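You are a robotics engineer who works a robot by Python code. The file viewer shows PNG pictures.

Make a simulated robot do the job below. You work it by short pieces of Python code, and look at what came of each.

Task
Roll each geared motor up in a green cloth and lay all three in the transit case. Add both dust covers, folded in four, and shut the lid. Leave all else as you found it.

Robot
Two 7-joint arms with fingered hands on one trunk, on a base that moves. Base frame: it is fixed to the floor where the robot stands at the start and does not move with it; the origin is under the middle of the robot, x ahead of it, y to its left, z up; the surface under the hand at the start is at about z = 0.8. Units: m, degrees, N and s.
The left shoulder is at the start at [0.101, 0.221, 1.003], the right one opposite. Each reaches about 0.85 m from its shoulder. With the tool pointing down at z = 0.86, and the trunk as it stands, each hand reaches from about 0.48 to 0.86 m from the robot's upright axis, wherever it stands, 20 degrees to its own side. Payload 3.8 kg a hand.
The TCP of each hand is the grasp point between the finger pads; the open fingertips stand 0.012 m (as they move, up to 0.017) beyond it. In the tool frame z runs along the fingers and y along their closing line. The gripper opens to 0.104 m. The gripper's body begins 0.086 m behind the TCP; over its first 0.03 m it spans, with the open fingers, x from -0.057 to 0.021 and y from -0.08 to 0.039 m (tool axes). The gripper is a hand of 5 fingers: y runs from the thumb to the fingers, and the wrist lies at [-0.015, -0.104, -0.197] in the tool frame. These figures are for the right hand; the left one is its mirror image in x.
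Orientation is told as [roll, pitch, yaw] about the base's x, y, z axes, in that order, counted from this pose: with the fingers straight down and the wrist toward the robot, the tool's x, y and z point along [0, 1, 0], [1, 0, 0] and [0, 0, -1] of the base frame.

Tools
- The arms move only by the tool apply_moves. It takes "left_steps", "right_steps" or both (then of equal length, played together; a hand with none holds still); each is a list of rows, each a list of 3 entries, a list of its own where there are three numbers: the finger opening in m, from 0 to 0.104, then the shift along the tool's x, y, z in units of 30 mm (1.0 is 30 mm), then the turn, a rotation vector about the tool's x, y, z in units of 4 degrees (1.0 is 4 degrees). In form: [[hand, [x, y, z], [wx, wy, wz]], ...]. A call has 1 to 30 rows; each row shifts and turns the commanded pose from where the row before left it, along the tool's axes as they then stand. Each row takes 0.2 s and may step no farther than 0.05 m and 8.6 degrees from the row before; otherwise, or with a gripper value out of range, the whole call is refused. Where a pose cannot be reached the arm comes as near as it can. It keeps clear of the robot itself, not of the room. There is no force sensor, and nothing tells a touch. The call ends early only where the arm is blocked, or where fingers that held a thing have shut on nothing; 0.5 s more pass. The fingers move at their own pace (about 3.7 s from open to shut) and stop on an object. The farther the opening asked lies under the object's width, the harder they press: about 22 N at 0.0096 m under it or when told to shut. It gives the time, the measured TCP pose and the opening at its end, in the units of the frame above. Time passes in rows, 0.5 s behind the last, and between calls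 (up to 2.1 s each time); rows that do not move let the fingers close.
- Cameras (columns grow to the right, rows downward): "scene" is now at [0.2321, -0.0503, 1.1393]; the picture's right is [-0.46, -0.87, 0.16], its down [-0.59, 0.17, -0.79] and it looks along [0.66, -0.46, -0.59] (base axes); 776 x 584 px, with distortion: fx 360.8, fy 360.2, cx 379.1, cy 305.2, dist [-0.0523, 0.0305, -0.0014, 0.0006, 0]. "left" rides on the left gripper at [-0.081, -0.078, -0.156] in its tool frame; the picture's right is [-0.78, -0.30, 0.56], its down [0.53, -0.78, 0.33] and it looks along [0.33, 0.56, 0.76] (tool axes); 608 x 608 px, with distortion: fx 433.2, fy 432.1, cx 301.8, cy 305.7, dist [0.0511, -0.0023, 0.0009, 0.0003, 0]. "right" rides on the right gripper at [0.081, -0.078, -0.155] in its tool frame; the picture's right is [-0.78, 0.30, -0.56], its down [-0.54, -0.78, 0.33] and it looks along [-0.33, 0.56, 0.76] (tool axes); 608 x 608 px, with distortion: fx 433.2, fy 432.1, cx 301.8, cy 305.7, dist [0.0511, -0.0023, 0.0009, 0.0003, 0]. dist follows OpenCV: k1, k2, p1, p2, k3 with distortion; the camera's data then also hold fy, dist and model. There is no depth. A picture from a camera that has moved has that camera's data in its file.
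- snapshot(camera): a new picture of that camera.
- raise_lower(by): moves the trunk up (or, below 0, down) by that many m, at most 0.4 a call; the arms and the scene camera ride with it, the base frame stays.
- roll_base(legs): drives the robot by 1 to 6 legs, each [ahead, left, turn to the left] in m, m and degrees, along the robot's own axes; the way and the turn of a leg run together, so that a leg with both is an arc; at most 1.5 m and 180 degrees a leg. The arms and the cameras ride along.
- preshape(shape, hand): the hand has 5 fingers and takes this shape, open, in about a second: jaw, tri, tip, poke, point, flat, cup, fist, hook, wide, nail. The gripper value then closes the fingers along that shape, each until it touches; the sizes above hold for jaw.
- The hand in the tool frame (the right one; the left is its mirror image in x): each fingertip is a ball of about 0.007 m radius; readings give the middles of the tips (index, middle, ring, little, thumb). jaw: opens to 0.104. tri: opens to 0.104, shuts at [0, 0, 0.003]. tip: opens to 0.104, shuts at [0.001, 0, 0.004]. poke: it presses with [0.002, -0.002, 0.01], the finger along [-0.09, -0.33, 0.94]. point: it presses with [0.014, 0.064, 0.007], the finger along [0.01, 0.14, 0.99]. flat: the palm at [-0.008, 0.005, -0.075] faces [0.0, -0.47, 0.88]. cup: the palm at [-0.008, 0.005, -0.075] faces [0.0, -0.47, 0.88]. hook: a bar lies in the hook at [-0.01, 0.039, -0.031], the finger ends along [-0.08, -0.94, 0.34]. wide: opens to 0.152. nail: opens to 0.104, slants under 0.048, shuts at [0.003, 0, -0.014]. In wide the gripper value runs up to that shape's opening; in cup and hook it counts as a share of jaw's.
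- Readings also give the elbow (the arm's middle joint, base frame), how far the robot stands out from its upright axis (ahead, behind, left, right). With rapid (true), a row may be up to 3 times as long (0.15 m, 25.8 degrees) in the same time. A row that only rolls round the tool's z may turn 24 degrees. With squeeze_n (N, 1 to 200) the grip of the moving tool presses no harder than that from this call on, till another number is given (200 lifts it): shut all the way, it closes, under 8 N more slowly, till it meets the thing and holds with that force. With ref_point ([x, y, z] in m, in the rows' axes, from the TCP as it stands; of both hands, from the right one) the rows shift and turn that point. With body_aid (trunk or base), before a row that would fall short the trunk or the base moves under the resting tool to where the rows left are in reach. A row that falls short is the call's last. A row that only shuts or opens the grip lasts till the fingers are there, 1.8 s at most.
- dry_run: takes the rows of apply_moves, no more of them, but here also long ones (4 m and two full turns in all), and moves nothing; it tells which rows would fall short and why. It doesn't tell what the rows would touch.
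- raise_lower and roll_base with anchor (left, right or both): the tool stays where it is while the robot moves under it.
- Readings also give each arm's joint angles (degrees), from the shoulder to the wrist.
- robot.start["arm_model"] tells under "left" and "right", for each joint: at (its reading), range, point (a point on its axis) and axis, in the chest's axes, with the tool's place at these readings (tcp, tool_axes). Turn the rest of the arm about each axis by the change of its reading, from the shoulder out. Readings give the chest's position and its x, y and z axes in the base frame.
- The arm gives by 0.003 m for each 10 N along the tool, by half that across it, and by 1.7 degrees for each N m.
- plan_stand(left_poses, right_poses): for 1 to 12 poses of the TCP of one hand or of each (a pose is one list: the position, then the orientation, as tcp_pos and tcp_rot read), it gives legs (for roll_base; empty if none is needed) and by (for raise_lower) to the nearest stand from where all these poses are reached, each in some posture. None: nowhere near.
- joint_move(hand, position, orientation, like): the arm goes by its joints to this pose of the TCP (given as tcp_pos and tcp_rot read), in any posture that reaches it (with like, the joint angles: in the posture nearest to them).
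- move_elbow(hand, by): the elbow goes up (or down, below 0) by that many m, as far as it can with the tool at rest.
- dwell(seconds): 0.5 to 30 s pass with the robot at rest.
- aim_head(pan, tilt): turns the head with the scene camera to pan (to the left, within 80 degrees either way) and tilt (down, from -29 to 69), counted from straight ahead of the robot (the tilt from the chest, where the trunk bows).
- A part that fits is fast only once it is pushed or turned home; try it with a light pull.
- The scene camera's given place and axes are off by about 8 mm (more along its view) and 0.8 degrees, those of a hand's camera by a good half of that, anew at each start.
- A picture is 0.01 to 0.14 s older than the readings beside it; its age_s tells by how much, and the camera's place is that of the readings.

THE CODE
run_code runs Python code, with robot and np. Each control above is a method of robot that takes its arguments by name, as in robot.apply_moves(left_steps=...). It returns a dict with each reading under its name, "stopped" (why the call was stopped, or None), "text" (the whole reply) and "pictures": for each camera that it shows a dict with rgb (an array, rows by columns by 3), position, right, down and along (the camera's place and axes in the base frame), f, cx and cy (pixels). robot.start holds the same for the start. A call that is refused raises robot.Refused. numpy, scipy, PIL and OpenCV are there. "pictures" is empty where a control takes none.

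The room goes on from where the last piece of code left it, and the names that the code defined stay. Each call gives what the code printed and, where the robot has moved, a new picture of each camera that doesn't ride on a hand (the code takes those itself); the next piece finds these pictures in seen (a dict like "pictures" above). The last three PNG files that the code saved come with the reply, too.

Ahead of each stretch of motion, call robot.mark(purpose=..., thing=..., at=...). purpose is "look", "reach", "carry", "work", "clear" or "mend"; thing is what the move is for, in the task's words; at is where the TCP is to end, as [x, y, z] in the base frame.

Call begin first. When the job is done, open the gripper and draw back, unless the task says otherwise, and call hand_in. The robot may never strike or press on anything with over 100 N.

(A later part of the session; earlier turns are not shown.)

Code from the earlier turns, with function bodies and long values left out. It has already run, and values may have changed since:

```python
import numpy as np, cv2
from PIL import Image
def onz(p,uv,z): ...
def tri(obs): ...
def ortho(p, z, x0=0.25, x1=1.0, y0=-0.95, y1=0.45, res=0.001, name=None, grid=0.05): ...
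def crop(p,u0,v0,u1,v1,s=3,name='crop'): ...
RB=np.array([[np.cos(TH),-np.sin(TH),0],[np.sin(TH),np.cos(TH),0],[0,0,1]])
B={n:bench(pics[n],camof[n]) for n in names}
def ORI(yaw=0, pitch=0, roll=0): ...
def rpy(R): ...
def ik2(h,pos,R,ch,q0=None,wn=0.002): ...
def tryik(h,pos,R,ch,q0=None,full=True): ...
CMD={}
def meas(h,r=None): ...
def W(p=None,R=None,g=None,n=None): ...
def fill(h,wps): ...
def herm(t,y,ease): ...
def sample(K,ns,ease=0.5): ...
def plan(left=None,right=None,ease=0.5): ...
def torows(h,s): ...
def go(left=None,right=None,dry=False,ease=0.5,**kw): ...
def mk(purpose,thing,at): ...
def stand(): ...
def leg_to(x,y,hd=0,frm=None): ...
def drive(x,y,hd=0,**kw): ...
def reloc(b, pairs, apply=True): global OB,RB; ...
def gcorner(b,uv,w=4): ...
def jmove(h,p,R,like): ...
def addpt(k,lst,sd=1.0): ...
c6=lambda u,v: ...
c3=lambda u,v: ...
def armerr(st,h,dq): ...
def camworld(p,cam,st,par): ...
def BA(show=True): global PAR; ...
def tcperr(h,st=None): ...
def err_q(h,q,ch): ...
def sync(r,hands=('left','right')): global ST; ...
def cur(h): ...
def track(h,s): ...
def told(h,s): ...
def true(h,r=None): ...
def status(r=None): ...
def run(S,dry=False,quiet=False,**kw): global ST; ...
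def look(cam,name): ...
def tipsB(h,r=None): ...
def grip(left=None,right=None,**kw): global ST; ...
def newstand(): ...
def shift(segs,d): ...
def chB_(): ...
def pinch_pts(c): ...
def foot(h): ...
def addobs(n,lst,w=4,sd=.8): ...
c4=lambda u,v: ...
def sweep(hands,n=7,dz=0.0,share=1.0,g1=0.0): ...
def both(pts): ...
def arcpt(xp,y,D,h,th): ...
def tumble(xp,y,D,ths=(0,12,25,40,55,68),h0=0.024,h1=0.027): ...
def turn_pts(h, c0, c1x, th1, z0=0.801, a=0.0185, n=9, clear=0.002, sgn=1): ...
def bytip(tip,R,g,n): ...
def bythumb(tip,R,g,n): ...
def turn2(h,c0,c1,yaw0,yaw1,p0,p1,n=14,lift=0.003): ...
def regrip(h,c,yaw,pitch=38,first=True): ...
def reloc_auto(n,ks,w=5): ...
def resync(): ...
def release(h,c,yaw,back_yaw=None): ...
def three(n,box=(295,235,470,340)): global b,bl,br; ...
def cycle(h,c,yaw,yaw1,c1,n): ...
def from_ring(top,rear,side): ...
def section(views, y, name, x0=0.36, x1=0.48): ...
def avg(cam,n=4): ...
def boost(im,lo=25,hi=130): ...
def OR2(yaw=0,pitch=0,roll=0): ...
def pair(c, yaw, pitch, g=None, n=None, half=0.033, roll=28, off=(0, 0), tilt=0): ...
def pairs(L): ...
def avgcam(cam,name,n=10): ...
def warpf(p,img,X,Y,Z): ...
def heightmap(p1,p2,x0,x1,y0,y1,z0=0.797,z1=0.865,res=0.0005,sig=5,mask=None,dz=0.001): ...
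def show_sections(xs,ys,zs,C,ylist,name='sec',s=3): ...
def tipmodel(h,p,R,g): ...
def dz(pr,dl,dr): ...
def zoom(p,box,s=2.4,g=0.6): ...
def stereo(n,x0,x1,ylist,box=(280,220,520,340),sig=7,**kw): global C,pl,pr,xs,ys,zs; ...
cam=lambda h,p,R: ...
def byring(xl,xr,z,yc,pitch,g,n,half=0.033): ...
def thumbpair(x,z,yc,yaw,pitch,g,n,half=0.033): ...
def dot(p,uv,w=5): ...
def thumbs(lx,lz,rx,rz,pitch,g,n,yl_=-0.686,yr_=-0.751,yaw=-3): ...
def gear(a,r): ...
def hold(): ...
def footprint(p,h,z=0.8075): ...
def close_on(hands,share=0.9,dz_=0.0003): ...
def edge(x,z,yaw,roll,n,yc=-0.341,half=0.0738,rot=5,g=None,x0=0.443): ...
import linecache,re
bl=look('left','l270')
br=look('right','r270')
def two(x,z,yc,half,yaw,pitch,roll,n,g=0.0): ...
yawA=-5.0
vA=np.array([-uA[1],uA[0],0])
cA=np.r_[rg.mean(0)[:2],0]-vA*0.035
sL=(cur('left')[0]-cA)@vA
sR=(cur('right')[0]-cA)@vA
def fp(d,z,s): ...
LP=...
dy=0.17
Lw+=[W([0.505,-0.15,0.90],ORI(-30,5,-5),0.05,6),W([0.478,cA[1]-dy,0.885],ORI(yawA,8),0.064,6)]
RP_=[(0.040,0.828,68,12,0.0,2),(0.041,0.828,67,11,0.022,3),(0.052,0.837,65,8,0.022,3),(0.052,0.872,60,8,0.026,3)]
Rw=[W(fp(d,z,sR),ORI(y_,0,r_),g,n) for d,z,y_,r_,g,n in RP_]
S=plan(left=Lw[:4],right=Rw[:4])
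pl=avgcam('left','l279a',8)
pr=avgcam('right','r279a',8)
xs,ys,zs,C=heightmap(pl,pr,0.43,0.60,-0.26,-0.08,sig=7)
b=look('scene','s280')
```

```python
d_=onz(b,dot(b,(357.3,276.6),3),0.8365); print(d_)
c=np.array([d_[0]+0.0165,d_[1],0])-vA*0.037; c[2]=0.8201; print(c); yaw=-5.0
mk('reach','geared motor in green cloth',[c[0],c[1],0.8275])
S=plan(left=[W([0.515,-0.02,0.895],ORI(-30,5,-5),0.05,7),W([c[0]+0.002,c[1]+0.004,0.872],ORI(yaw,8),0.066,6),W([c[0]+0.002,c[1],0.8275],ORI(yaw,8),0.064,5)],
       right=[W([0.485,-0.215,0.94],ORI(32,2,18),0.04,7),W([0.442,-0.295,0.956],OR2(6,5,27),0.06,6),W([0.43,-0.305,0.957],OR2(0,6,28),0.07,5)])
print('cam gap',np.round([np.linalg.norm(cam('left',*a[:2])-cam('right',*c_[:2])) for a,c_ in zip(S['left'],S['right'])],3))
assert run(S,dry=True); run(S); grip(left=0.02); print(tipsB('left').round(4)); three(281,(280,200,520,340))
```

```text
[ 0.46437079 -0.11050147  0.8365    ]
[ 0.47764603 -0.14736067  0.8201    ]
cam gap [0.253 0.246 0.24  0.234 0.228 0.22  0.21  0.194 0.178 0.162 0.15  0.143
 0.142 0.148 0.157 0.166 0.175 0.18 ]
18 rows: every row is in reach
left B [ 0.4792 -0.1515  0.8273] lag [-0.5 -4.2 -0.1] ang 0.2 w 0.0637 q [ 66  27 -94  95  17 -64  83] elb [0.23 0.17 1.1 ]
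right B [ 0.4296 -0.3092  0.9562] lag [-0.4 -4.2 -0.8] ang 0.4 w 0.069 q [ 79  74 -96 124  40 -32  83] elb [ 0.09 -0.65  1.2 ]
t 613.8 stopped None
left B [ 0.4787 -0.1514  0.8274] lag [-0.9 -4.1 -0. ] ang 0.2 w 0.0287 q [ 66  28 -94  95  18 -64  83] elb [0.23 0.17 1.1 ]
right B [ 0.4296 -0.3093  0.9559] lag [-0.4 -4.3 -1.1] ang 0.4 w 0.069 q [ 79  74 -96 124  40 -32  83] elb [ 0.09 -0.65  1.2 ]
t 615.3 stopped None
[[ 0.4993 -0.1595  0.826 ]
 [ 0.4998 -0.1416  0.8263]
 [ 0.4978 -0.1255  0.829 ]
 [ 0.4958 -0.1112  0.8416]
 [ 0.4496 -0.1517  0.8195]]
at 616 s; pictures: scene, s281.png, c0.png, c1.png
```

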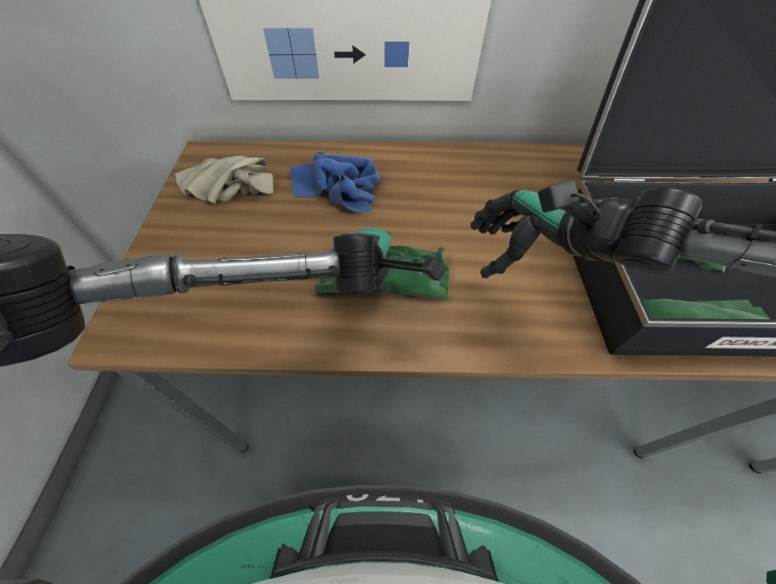

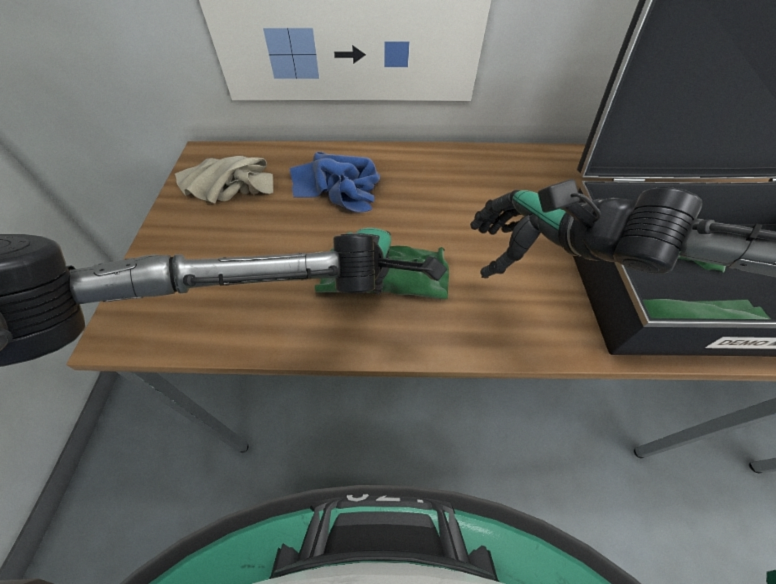

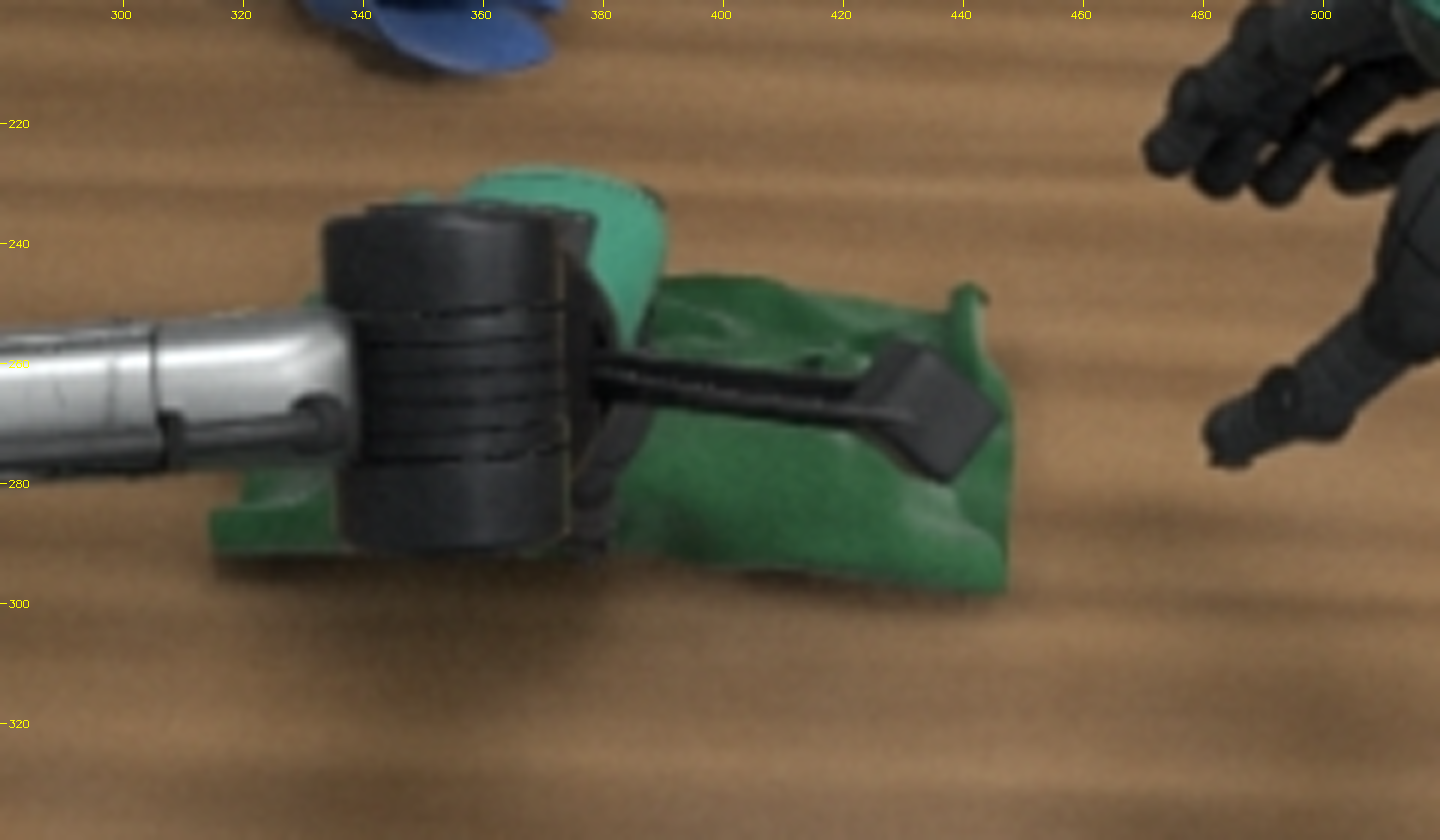

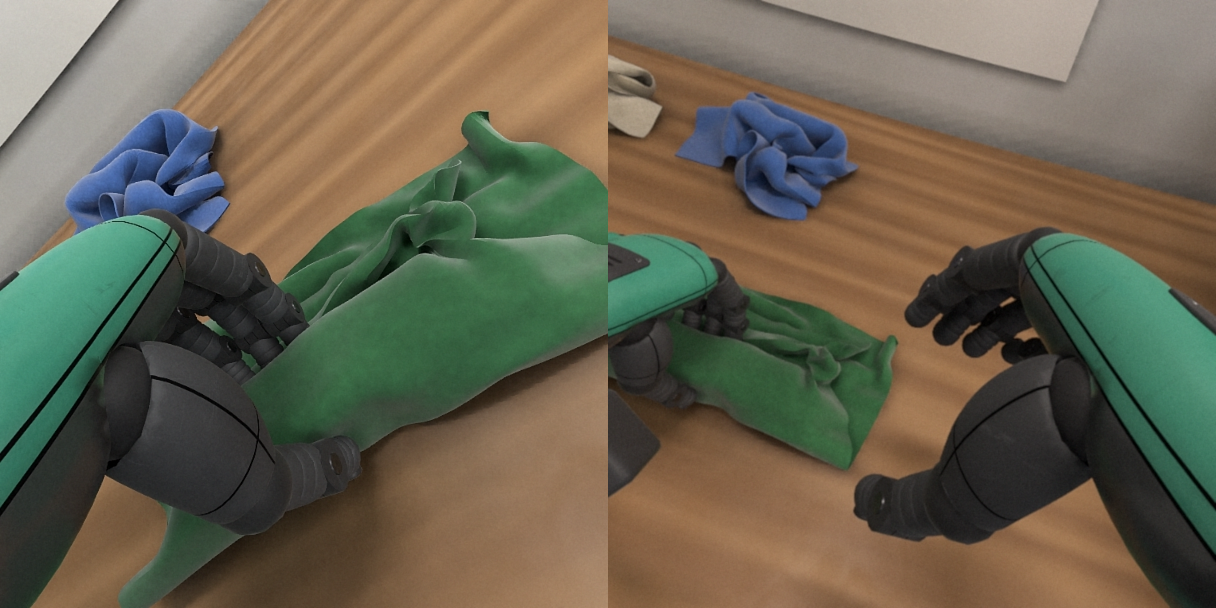

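```python
for h in CMD: CMD[h]=(CMD[h][0]+RB@np.array([0,-0.0041,0]),CMD[h][1])
status()
c0=np.array([0.4748,-0.151,0.8201]); c1=np.array([0.425,-0.149,0.829])
mk('work','geared motor in green cloth',c1+[0.008,0,0.003])
S=plan(left=turn2('left',c0,c1,-5,-1.5,8,-57,n=11),ease=1); assert run(S,dry=True); run(S); print(tipsB('left').round(4)); three(282,(280,200,520,340))
```

```text
left B [ 0.4787 -0.1514  0.8274] lag [-0.9  0.  -0. ] ang 0.2 w 0.0287 q [ 66  28 -94  95  18 -64  83] elb [0.23 0.17 1.1 ]
right B [ 0.4296 -0.3093  0.9559] lag [-0.4 -0.2 -1.1] ang 0.4 w 0.069 q [ 79  74 -96 124  40 -32  83] elb [ 0.09 -0.65  1.2 ]
t 615.3 stopped None
11 rows: every row is in reach
left B [ 0.4356 -0.151   0.8305] lag [ 2.1 -1.6  3.1] ang 0.9 w 0.0257 q [ 72  -9 -80  20  79 -92  27] elb [ 0.25 -0.01  1.13]
right B [ 0.4295 -0.3095  0.9557] lag [-0.6 -0.4 -1.3] ang 0.4 w 0.069 q [ 79  74 -96 124  40 -32  83] elb [ 0.09 -0.65  1.2 ]
t 619.5 stopped None
[[ 0.4435 -0.1575  0.8099]
 [ 0.4416 -0.1399  0.8126]
 [ 0.4452 -0.1248  0.8185]
 [ 0.4535 -0.1093  0.827 ]
 [ 0.4146 -0.1551  0.8537]]
at 620 s; pictures: scene, s282.png, c0.png, c1.png
```

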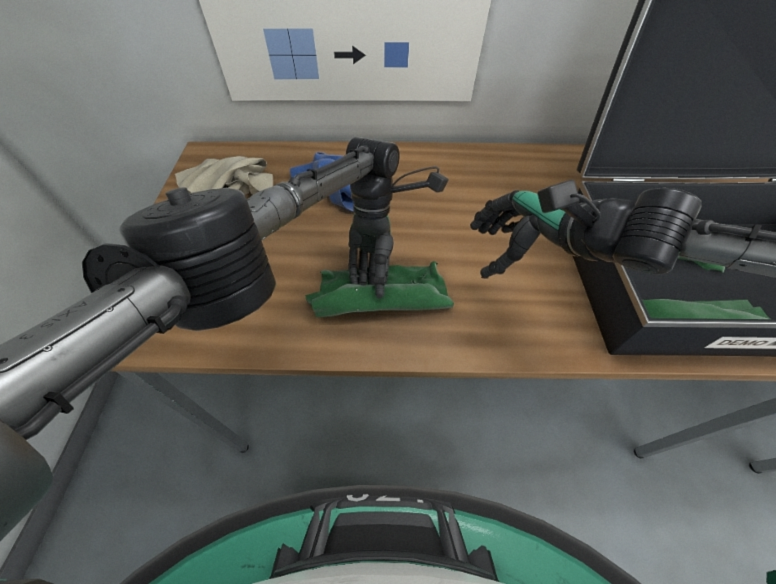

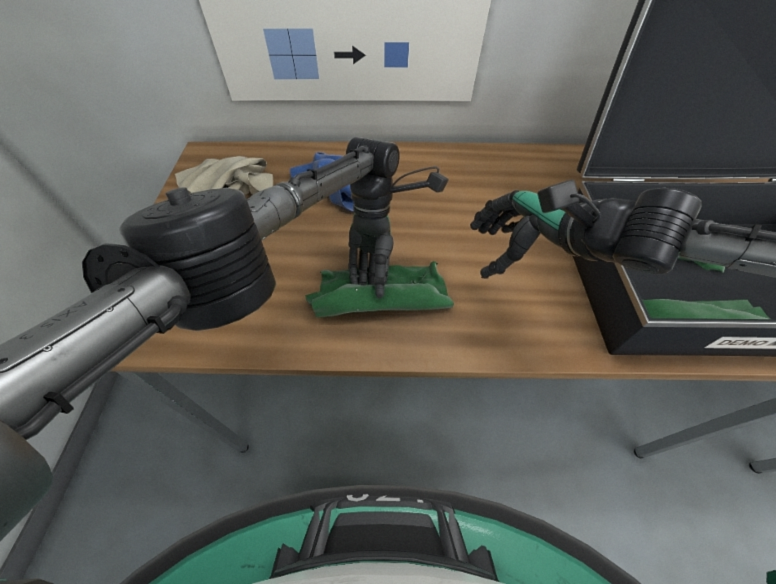

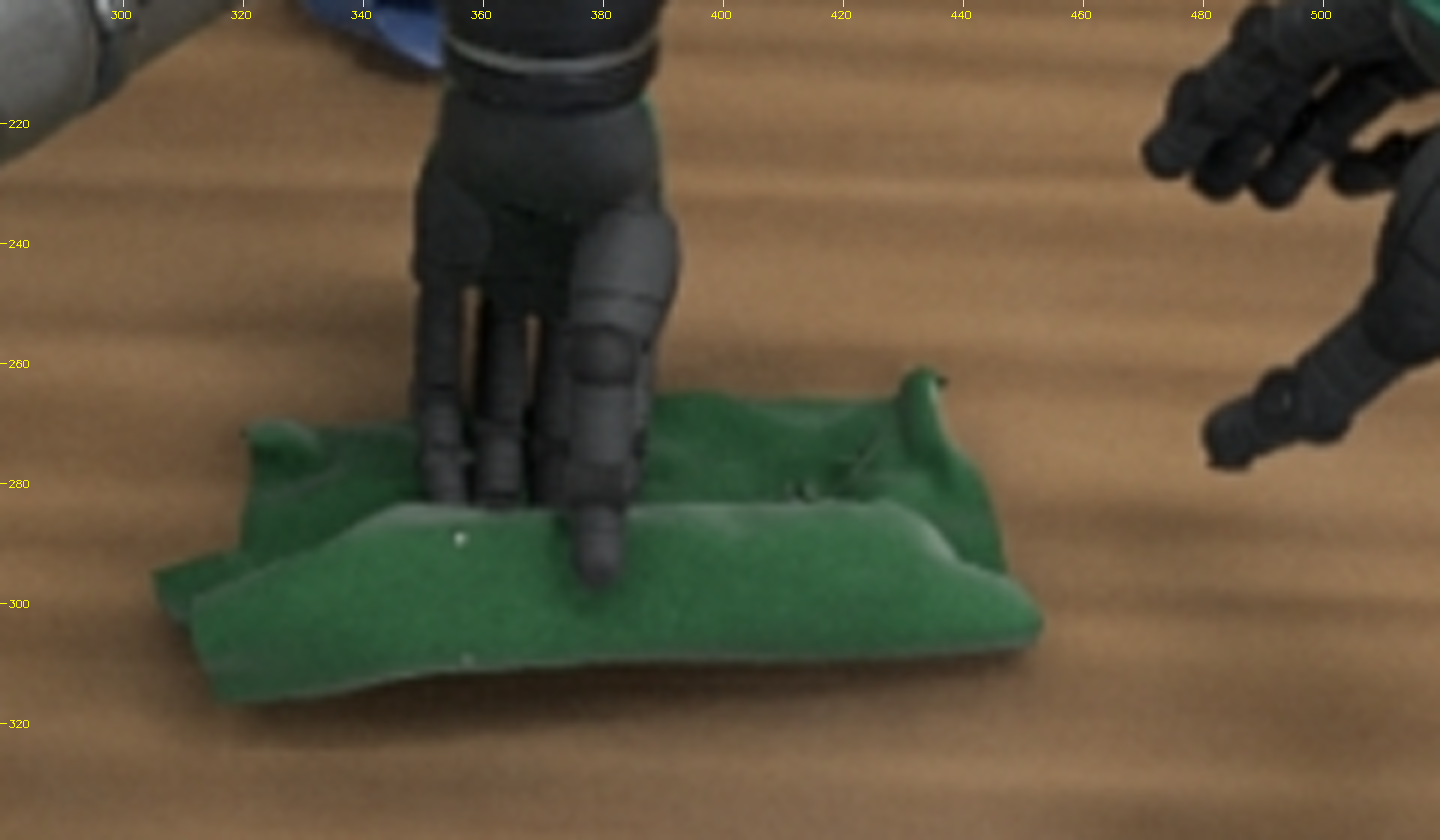

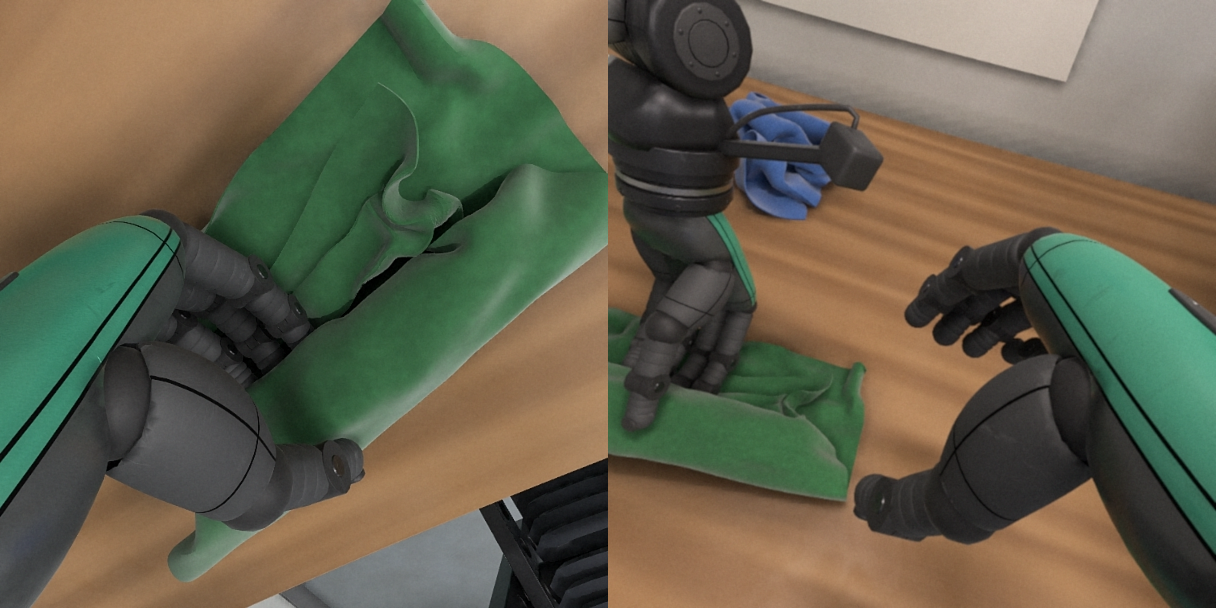

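```python
mk('clear','geared motor in green cloth',[0.42,-0.15,0.875])
S=plan(left=release('left',[0.428,-0.151],0,1)); assert run(S,dry=True); run(S)
stereo(283,0.37,0.55,[-0.13,-0.15,-0.17,-0.19,-0.21,-0.23])
```

```text
17 rows: every row is in reach
left B [ 0.4358 -0.1522  0.8755] lag [-1.3 -0.5 -0.5] ang 0.6 w 0.064 q [ 74  28 -94 105  32 -78  86] elb [0.24 0.17 1.13]
right B [ 0.4296 -0.3093  0.956 ] lag [-0.4 -0.2 -1. ] ang 0.4 w 0.069 q [ 79  74 -96 124  40 -32  83] elb [ 0.09 -0.65  1.2 ]
t 623.5 stopped None
at 623 s; pictures: scene, c0.png, c1.png, sec.png
```

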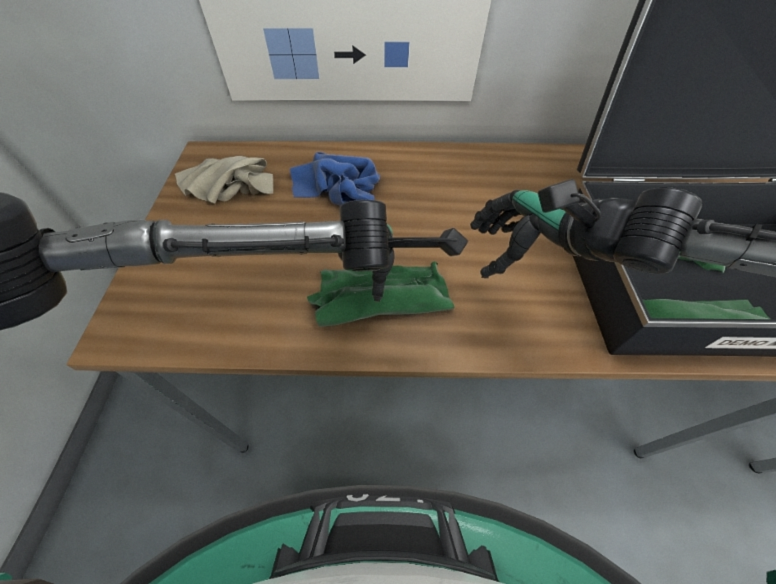

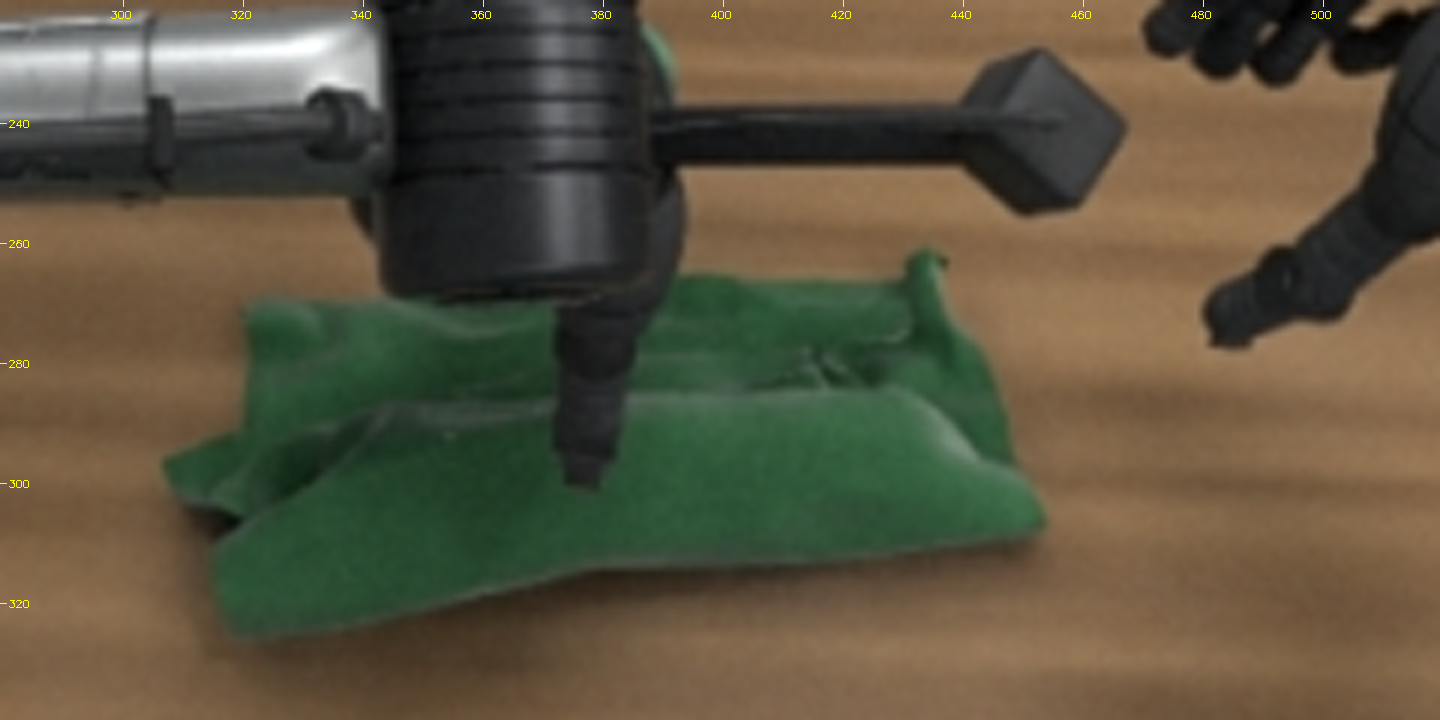

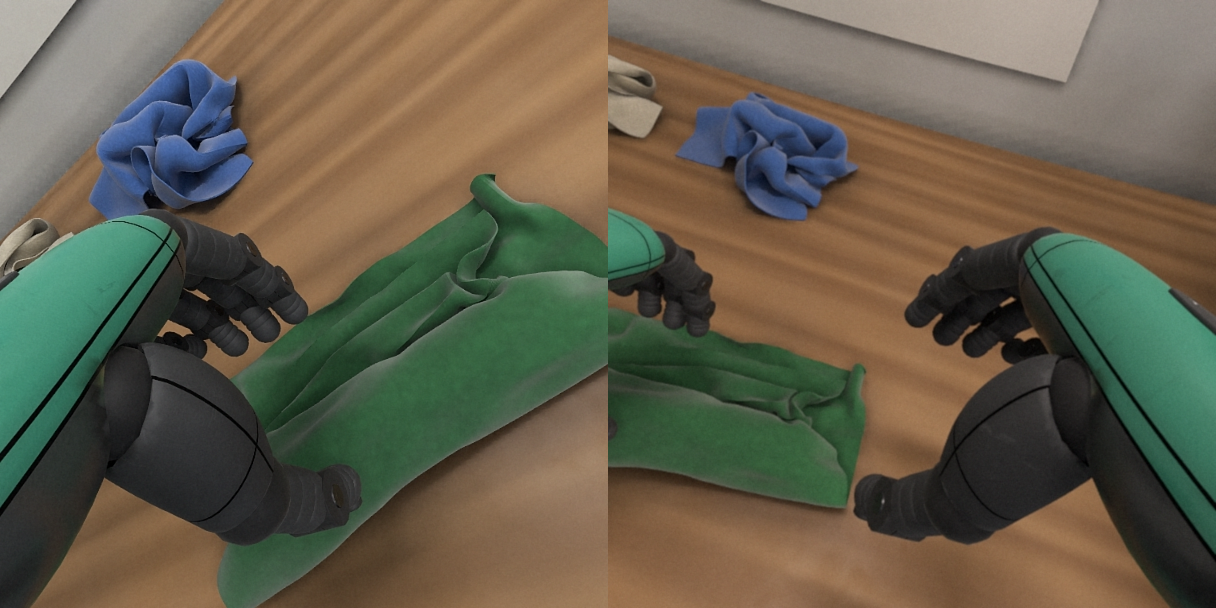

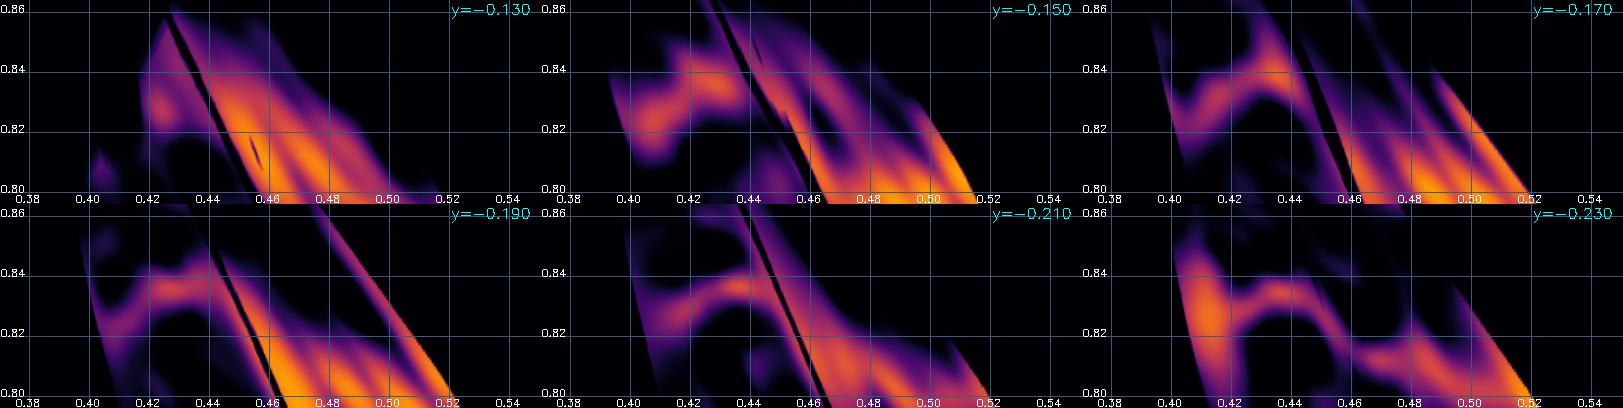

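```python
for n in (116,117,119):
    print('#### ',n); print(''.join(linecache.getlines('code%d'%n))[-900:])
for z in (0.84,0.845,0.85): print(z,onz(b,dot(b,(354.5,292),3),z).round(4),onz(B['s282'],dot(B['s282'],(356,289),3),z).round(4))
print(onz(B['s282'],dot(B['s282'],(357.3,309.3),3),0.833))
Image.fromarray(np.vstack([crop(B['s221'],280,250,520,340,5,None),crop(b,280,250,520,340,5,None)])).save('c0.png')
```

```text
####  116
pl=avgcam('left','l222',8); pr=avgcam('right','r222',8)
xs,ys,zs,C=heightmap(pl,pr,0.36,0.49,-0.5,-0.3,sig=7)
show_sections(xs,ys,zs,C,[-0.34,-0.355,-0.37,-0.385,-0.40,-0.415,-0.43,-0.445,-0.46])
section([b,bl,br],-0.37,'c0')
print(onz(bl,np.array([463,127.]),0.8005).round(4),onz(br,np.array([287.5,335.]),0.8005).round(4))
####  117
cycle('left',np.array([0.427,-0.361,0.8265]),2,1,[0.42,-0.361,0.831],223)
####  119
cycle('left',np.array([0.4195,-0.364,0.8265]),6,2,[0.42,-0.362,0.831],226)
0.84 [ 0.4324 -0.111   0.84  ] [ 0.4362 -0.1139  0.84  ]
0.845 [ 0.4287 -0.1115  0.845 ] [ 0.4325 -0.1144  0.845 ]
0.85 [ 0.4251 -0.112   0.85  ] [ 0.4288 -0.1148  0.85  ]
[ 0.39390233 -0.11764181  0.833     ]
at 623 s; pictures: c0.png
```

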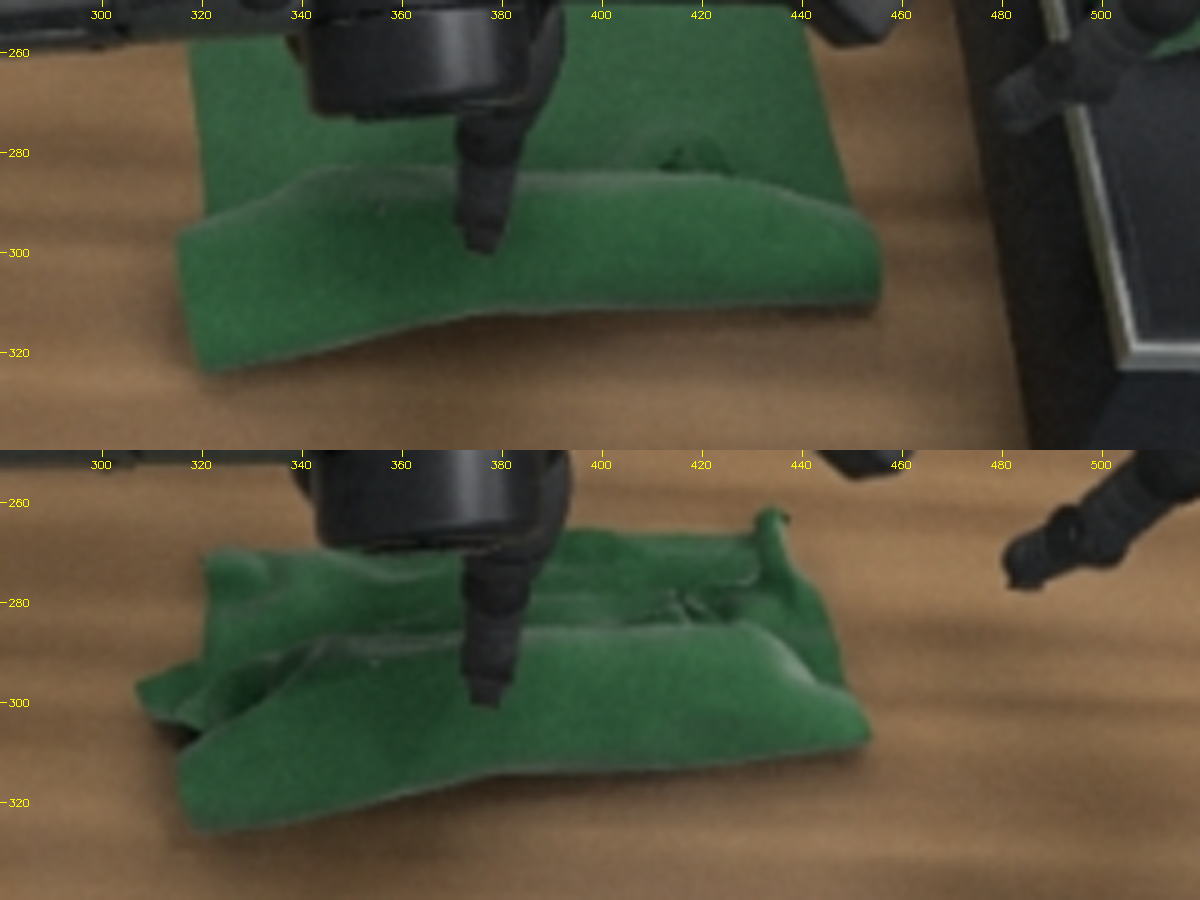

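```python
cycle('left',np.array([0.4245,-0.150,0.8265]),4,1.5,[0.42,-0.151,0.831],284)
```

```text
14 rows: every row is in reach
left B [ 0.4162 -0.1501  0.8314] lag [-0.9 -0.2 -0.1] ang 0.3 w 0.0363 q [  63   22 -114  103  -22  -93  115] elb [0.22 0.15 1.07]
right B [ 0.4298 -0.3092  0.9558] lag [-0.3 -0.2 -1.2] ang 0.4 w 0.069 q [ 79  74 -96 124  40 -32  83] elb [ 0.09 -0.65  1.2 ]
t 627.8 stopped None
[[ 0.4409 -0.1546  0.8452]
 [ 0.4392 -0.1375  0.8451]
 [ 0.4345 -0.1209  0.847 ]
 [ 0.4242 -0.1074  0.8555]
 [ 0.3994 -0.1519  0.8151]]
14 rows: every row is in reach
left B [ 0.425  -0.1518  0.8363] lag [-0.7 -1.2  0.5] ang 0.7 w 0.031 q [ 72   0 -83  35  82 -92  37] elb [0.26 0.03 1.12]
right B [ 0.4295 -0.3092  0.9558] lag [-0.5 -0.1 -1.2] ang 0.4 w 0.069 q [ 79  74 -96 124  40 -32  83] elb [ 0.09 -0.65  1.2 ]
t 631.8 stopped None
[[ 0.437  -0.1556  0.811 ]
 [ 0.4335 -0.1393  0.8127]
 [ 0.4361 -0.1247  0.8212]
 [ 0.4445 -0.1089  0.8262]
 [ 0.4095 -0.1555  0.8541]]
at 632 s; pictures: scene, s284.png, c0.png, c1.png
```

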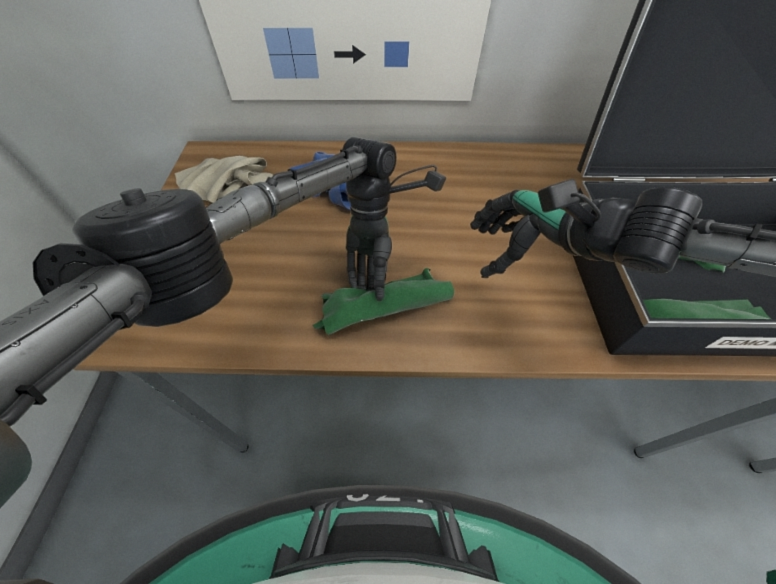

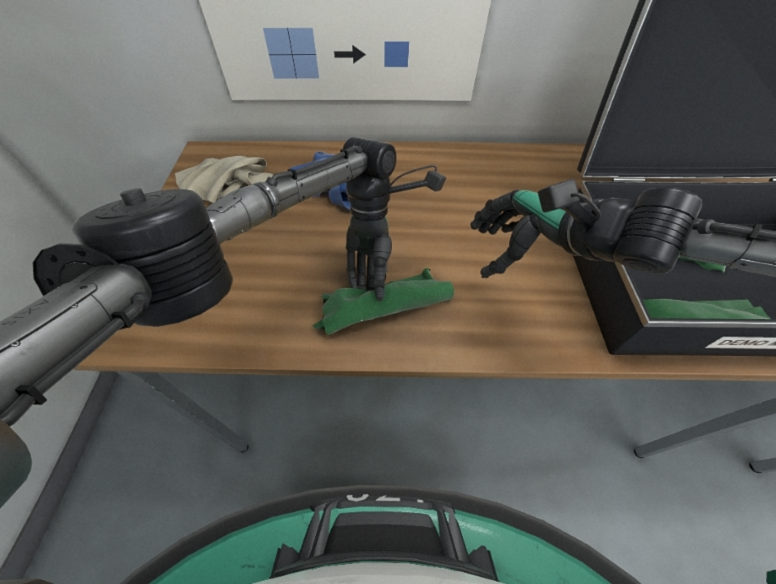

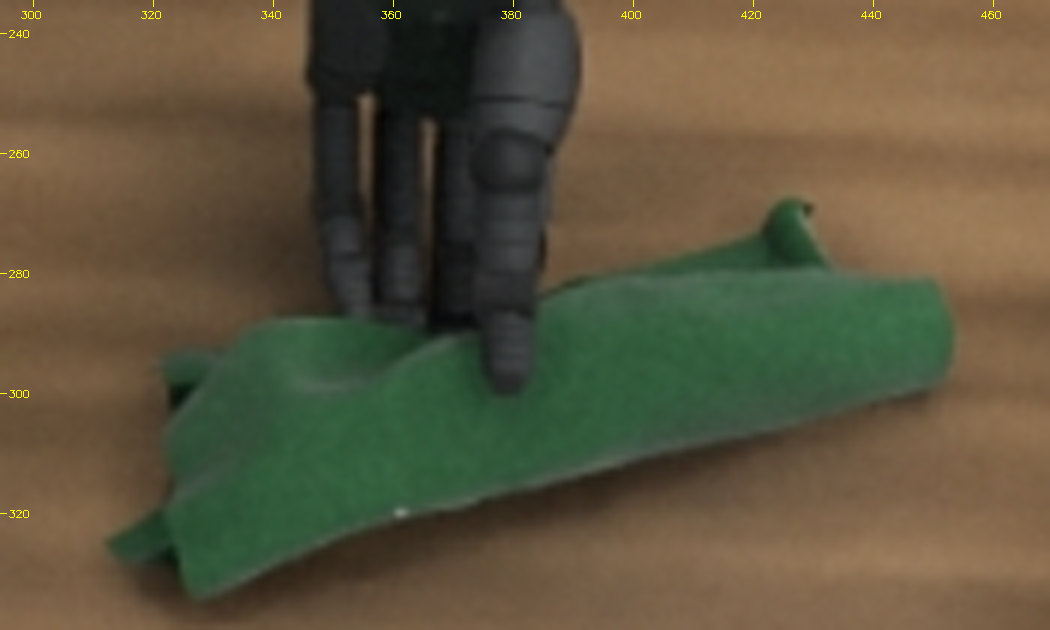

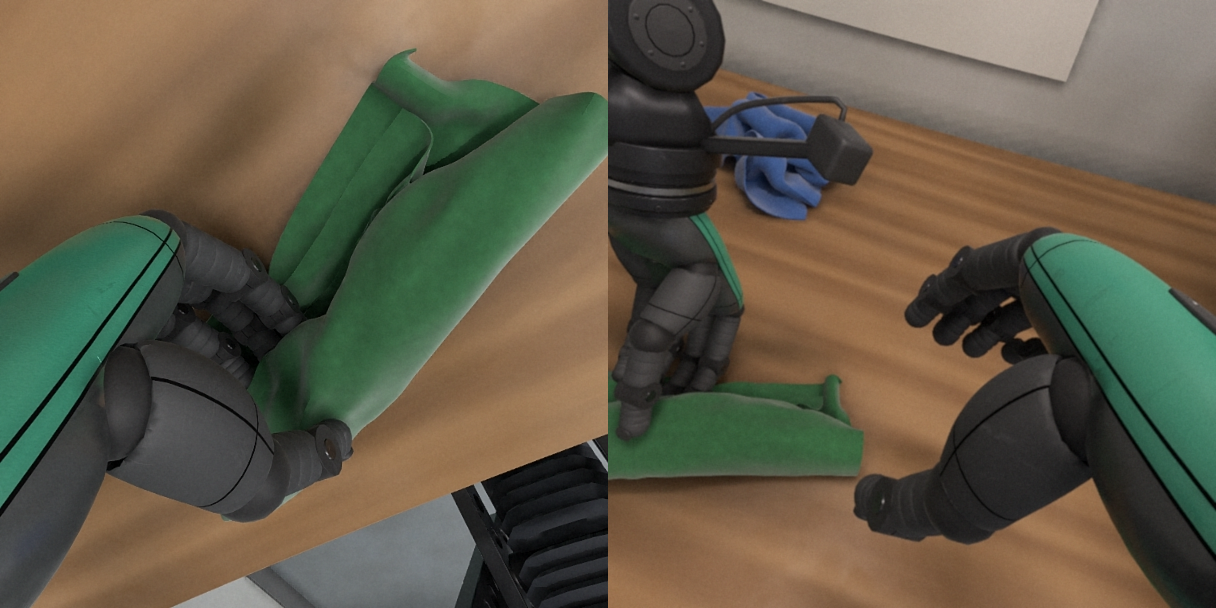

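```python
pl=avgcam('left','l284a',8); pr=avgcam('right','r284a',8); ps=avgcam('scene','s284a',8)
ims=[ortho(p,0.808,0.36,0.58,-0.32,-0.04,0.0005) for p in (B['l282'],B['l283a'],pl)]
Image.fromarray(np.hstack(ims)).save('o1.png')
Image.fromarray(np.hstack([zoom(pl,(200,20,608,480),2.2),zoom(pr,(0,150,408,610),2.2)[:1012]]) if False else zoom(pl,(200,20,608,480),2.4)).save('z1.png')
Image.fromarray(zoom(pr,(0,330,300,520),4.5)).save('z2.png')
```

```text
at 632 s; pictures: o1.png, z1.png, z2.png
```

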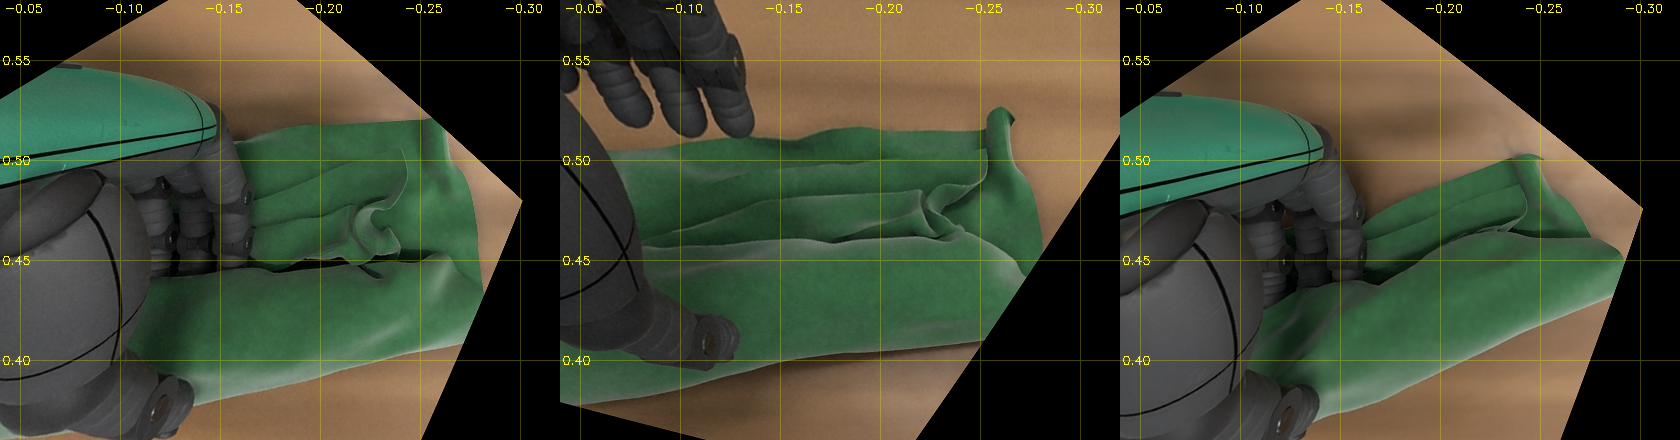

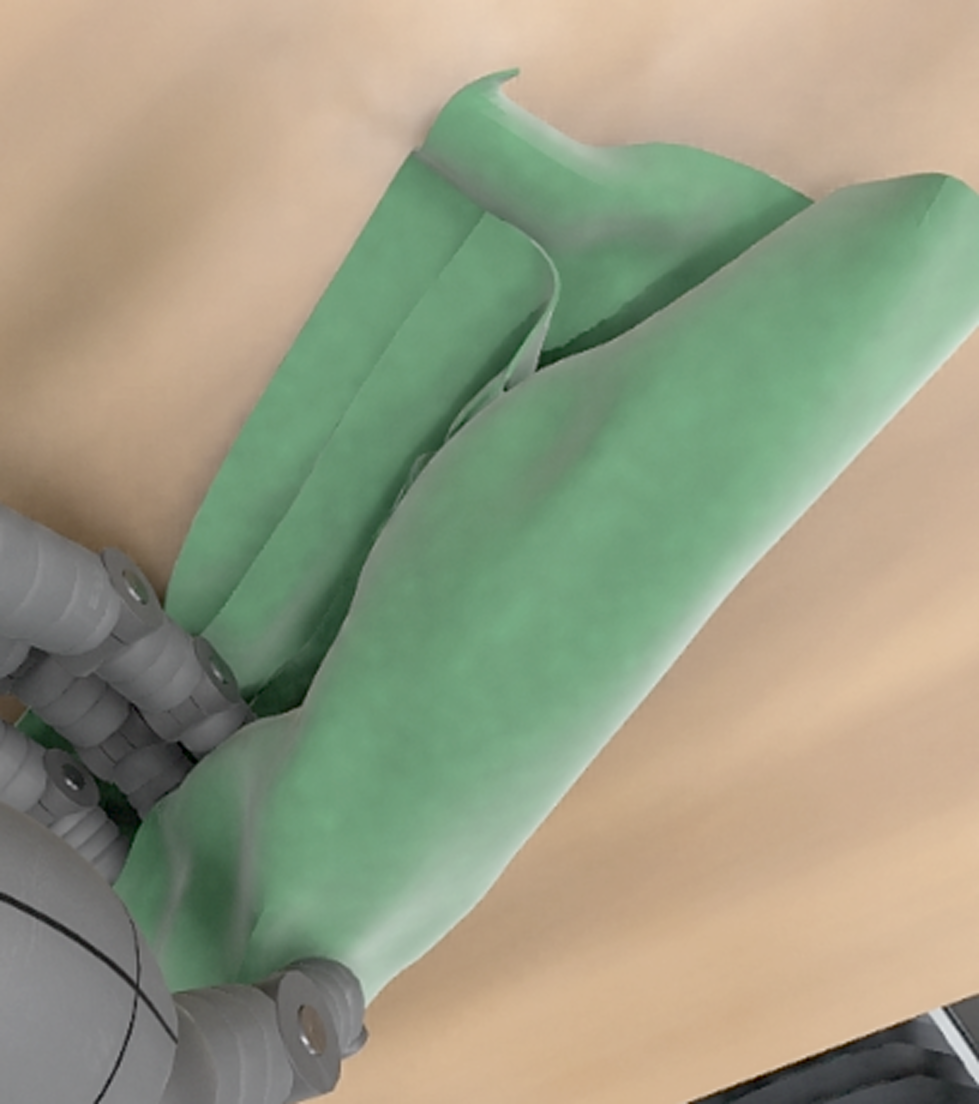

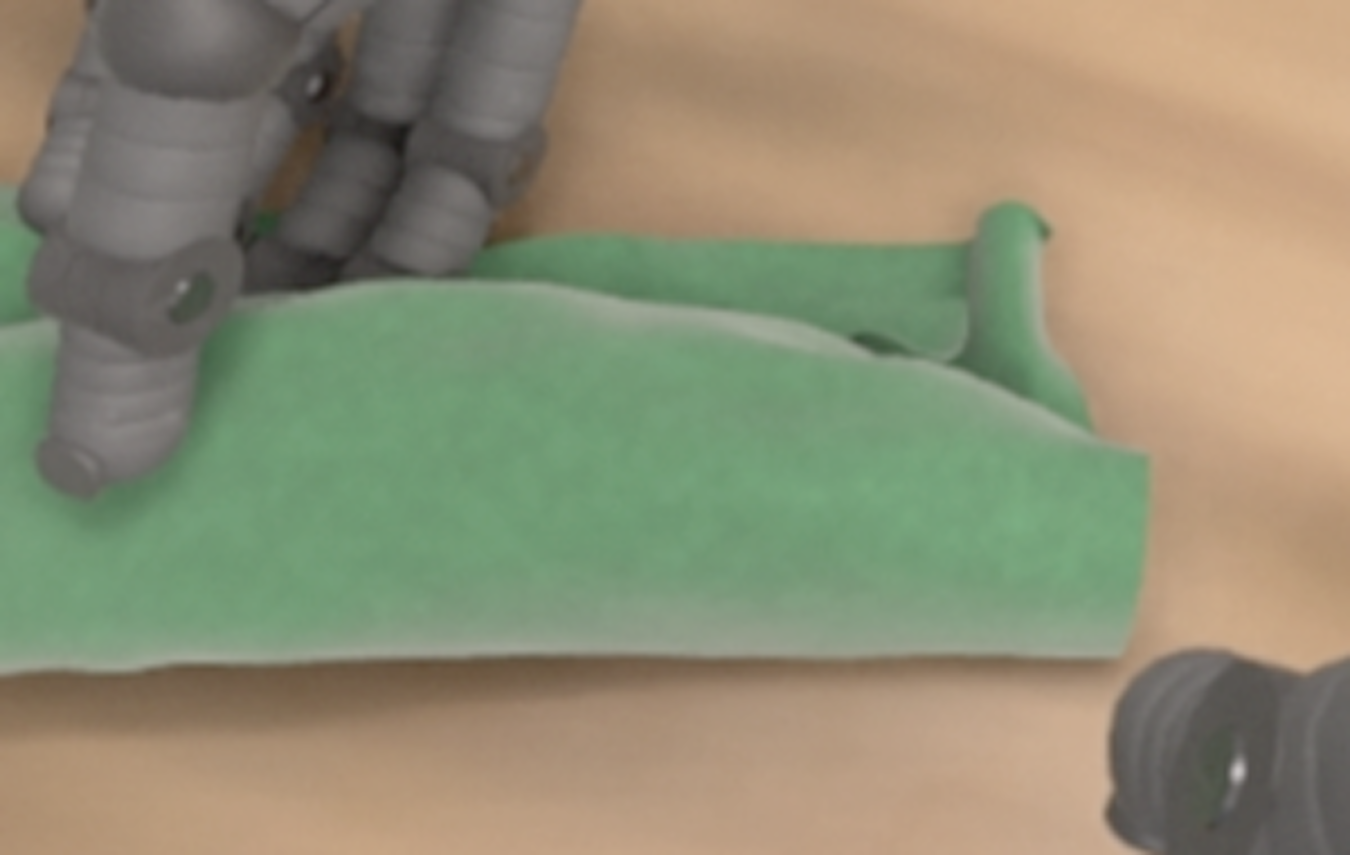

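```python
c0=np.array([0.42,-0.151,0.831]); c1=np.array([0.412,-0.151,0.8275])
mk('mend','geared motor in green cloth',c1+[-0.006,0,0.005])
S=plan(left=turn2('left',c0,c1,1.5,-5,-57,36,n=14,lift=0.002),ease=1); print(run(S,dry=True)); print(track('left',S['left'])[-1][0].round())
print(tipmodel('left',*S['left'][-1][:2],0.033).round(4))
```

```text
14 rows: every row is in reach
True
[  60.   29. -111.  109.  -28.  -82.  110.]
[[ 0.4273 -0.1585  0.8435]
 [ 0.4288 -0.1416  0.8435]
 [ 0.428  -0.1244  0.8467]
 [ 0.4239 -0.109   0.8576]
 [ 0.3888 -0.1491  0.8162]]
at 632 s; pictures: scene
```

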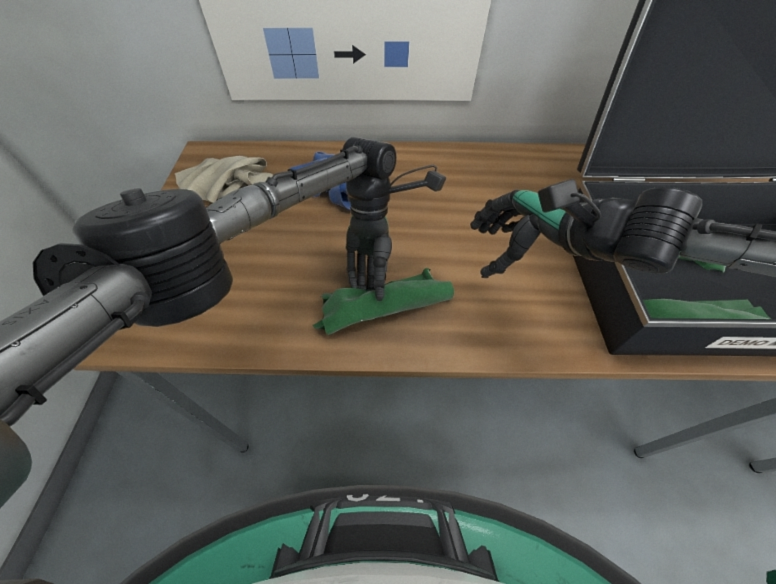

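```python
run(S); print(tipsB('left').round(4))
mk('mend','green cloth',[0.48,-0.06,0.87])
uu=np.array([np.cos(np.radians(-5)),np.sin(np.radians(-5)),0]); cc=np.array([0.412,-0.151,0]); Zv=np.array([0,0,1.]); R_=ORI(-5,36)
Lw=[bythumb(cc-uu*0.031+Zv*0.8125,R_,0.048,3),bythumb(cc-uu*0.041+Zv*0.821,R_,0.060,3),bythumb(cc-uu*0.034+Zv*0.858,ORI(-8,24),0.06,4),W([0.445,-0.10,0.89],ORI(-25,10,-6),0.05,5),W([0.475,-0.065,0.88],ORI(-50,3,-5),0.044,5)]
Rw=[W(cur('right')[0],None,0.066,3),W(cur('right')[0]+[0.002,0,-0.002],None,0.06,3),W([0.44,-0.30,0.945],OR2(5,6,25),0.055,4),W([0.465,-0.275,0.91],ORI(28,4,14),0.048,5),W([0.49,-0.255,0.88],ORI(50,3,5),0.044,5)]
S=plan(left=Lw,right=Rw)
print('cam gap',np.round([np.linalg.norm(cam('left',*a[:2])-cam('right',*c_[:2])) for a,c_ in zip(S['left'],S['right'])],3))
assert run(S,dry=True); run(S)
stereo(285,0.36,0.55,[-0.10,-0.125,-0.15,-0.175,-0.20,-0.225],box=(280,220,520,350))
```

```text
left B [ 0.4047 -0.1518  0.837 ] lag [-2.  -1.7  4.5] ang 0.5 w 0.0248 q [  63   29 -113  110  -26  -83  112] elb [0.21 0.18 1.08]
right B [ 0.4291 -0.3093  0.9564] lag [-0.9 -0.3 -0.6] ang 0.4 w 0.069 q [ 79  74 -96 124  40 -32  83] elb [ 0.09 -0.65  1.2 ]
t 635.5 stopped None
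[[ 0.4222 -0.1599  0.8459]
 [ 0.4253 -0.1424  0.8472]
 [ 0.421  -0.1253  0.8473]
 [ 0.4145 -0.1102  0.8568]
 [ 0.3932 -0.152   0.8259]]
cam gap [0.246 0.246 0.246 0.245 0.242 0.238 0.223 0.205 0.187 0.17  0.162 0.158
 0.159 0.165 0.173 0.185 0.197 0.21  0.223 0.235]
20 rows: every row is in reach
left B [ 0.4748 -0.0655  0.88  ] lag [-0.3 -0.9 -0. ] ang 0.3 w 0.0442 q [  97   44 -121   94  100  -22   -6] elb [0.22 0.24 1.23]
right B [ 0.4899 -0.2545  0.8796] lag [ 0.   0.4 -0.2] ang 0.6 w 0.0446 q [  85   46 -105   90   97  -29  -11] elb [ 0.21 -0.57  1.19]
t 641.7 stopped None
at 642 s; pictures: scene, c0.png, c1.png, sec.png
```

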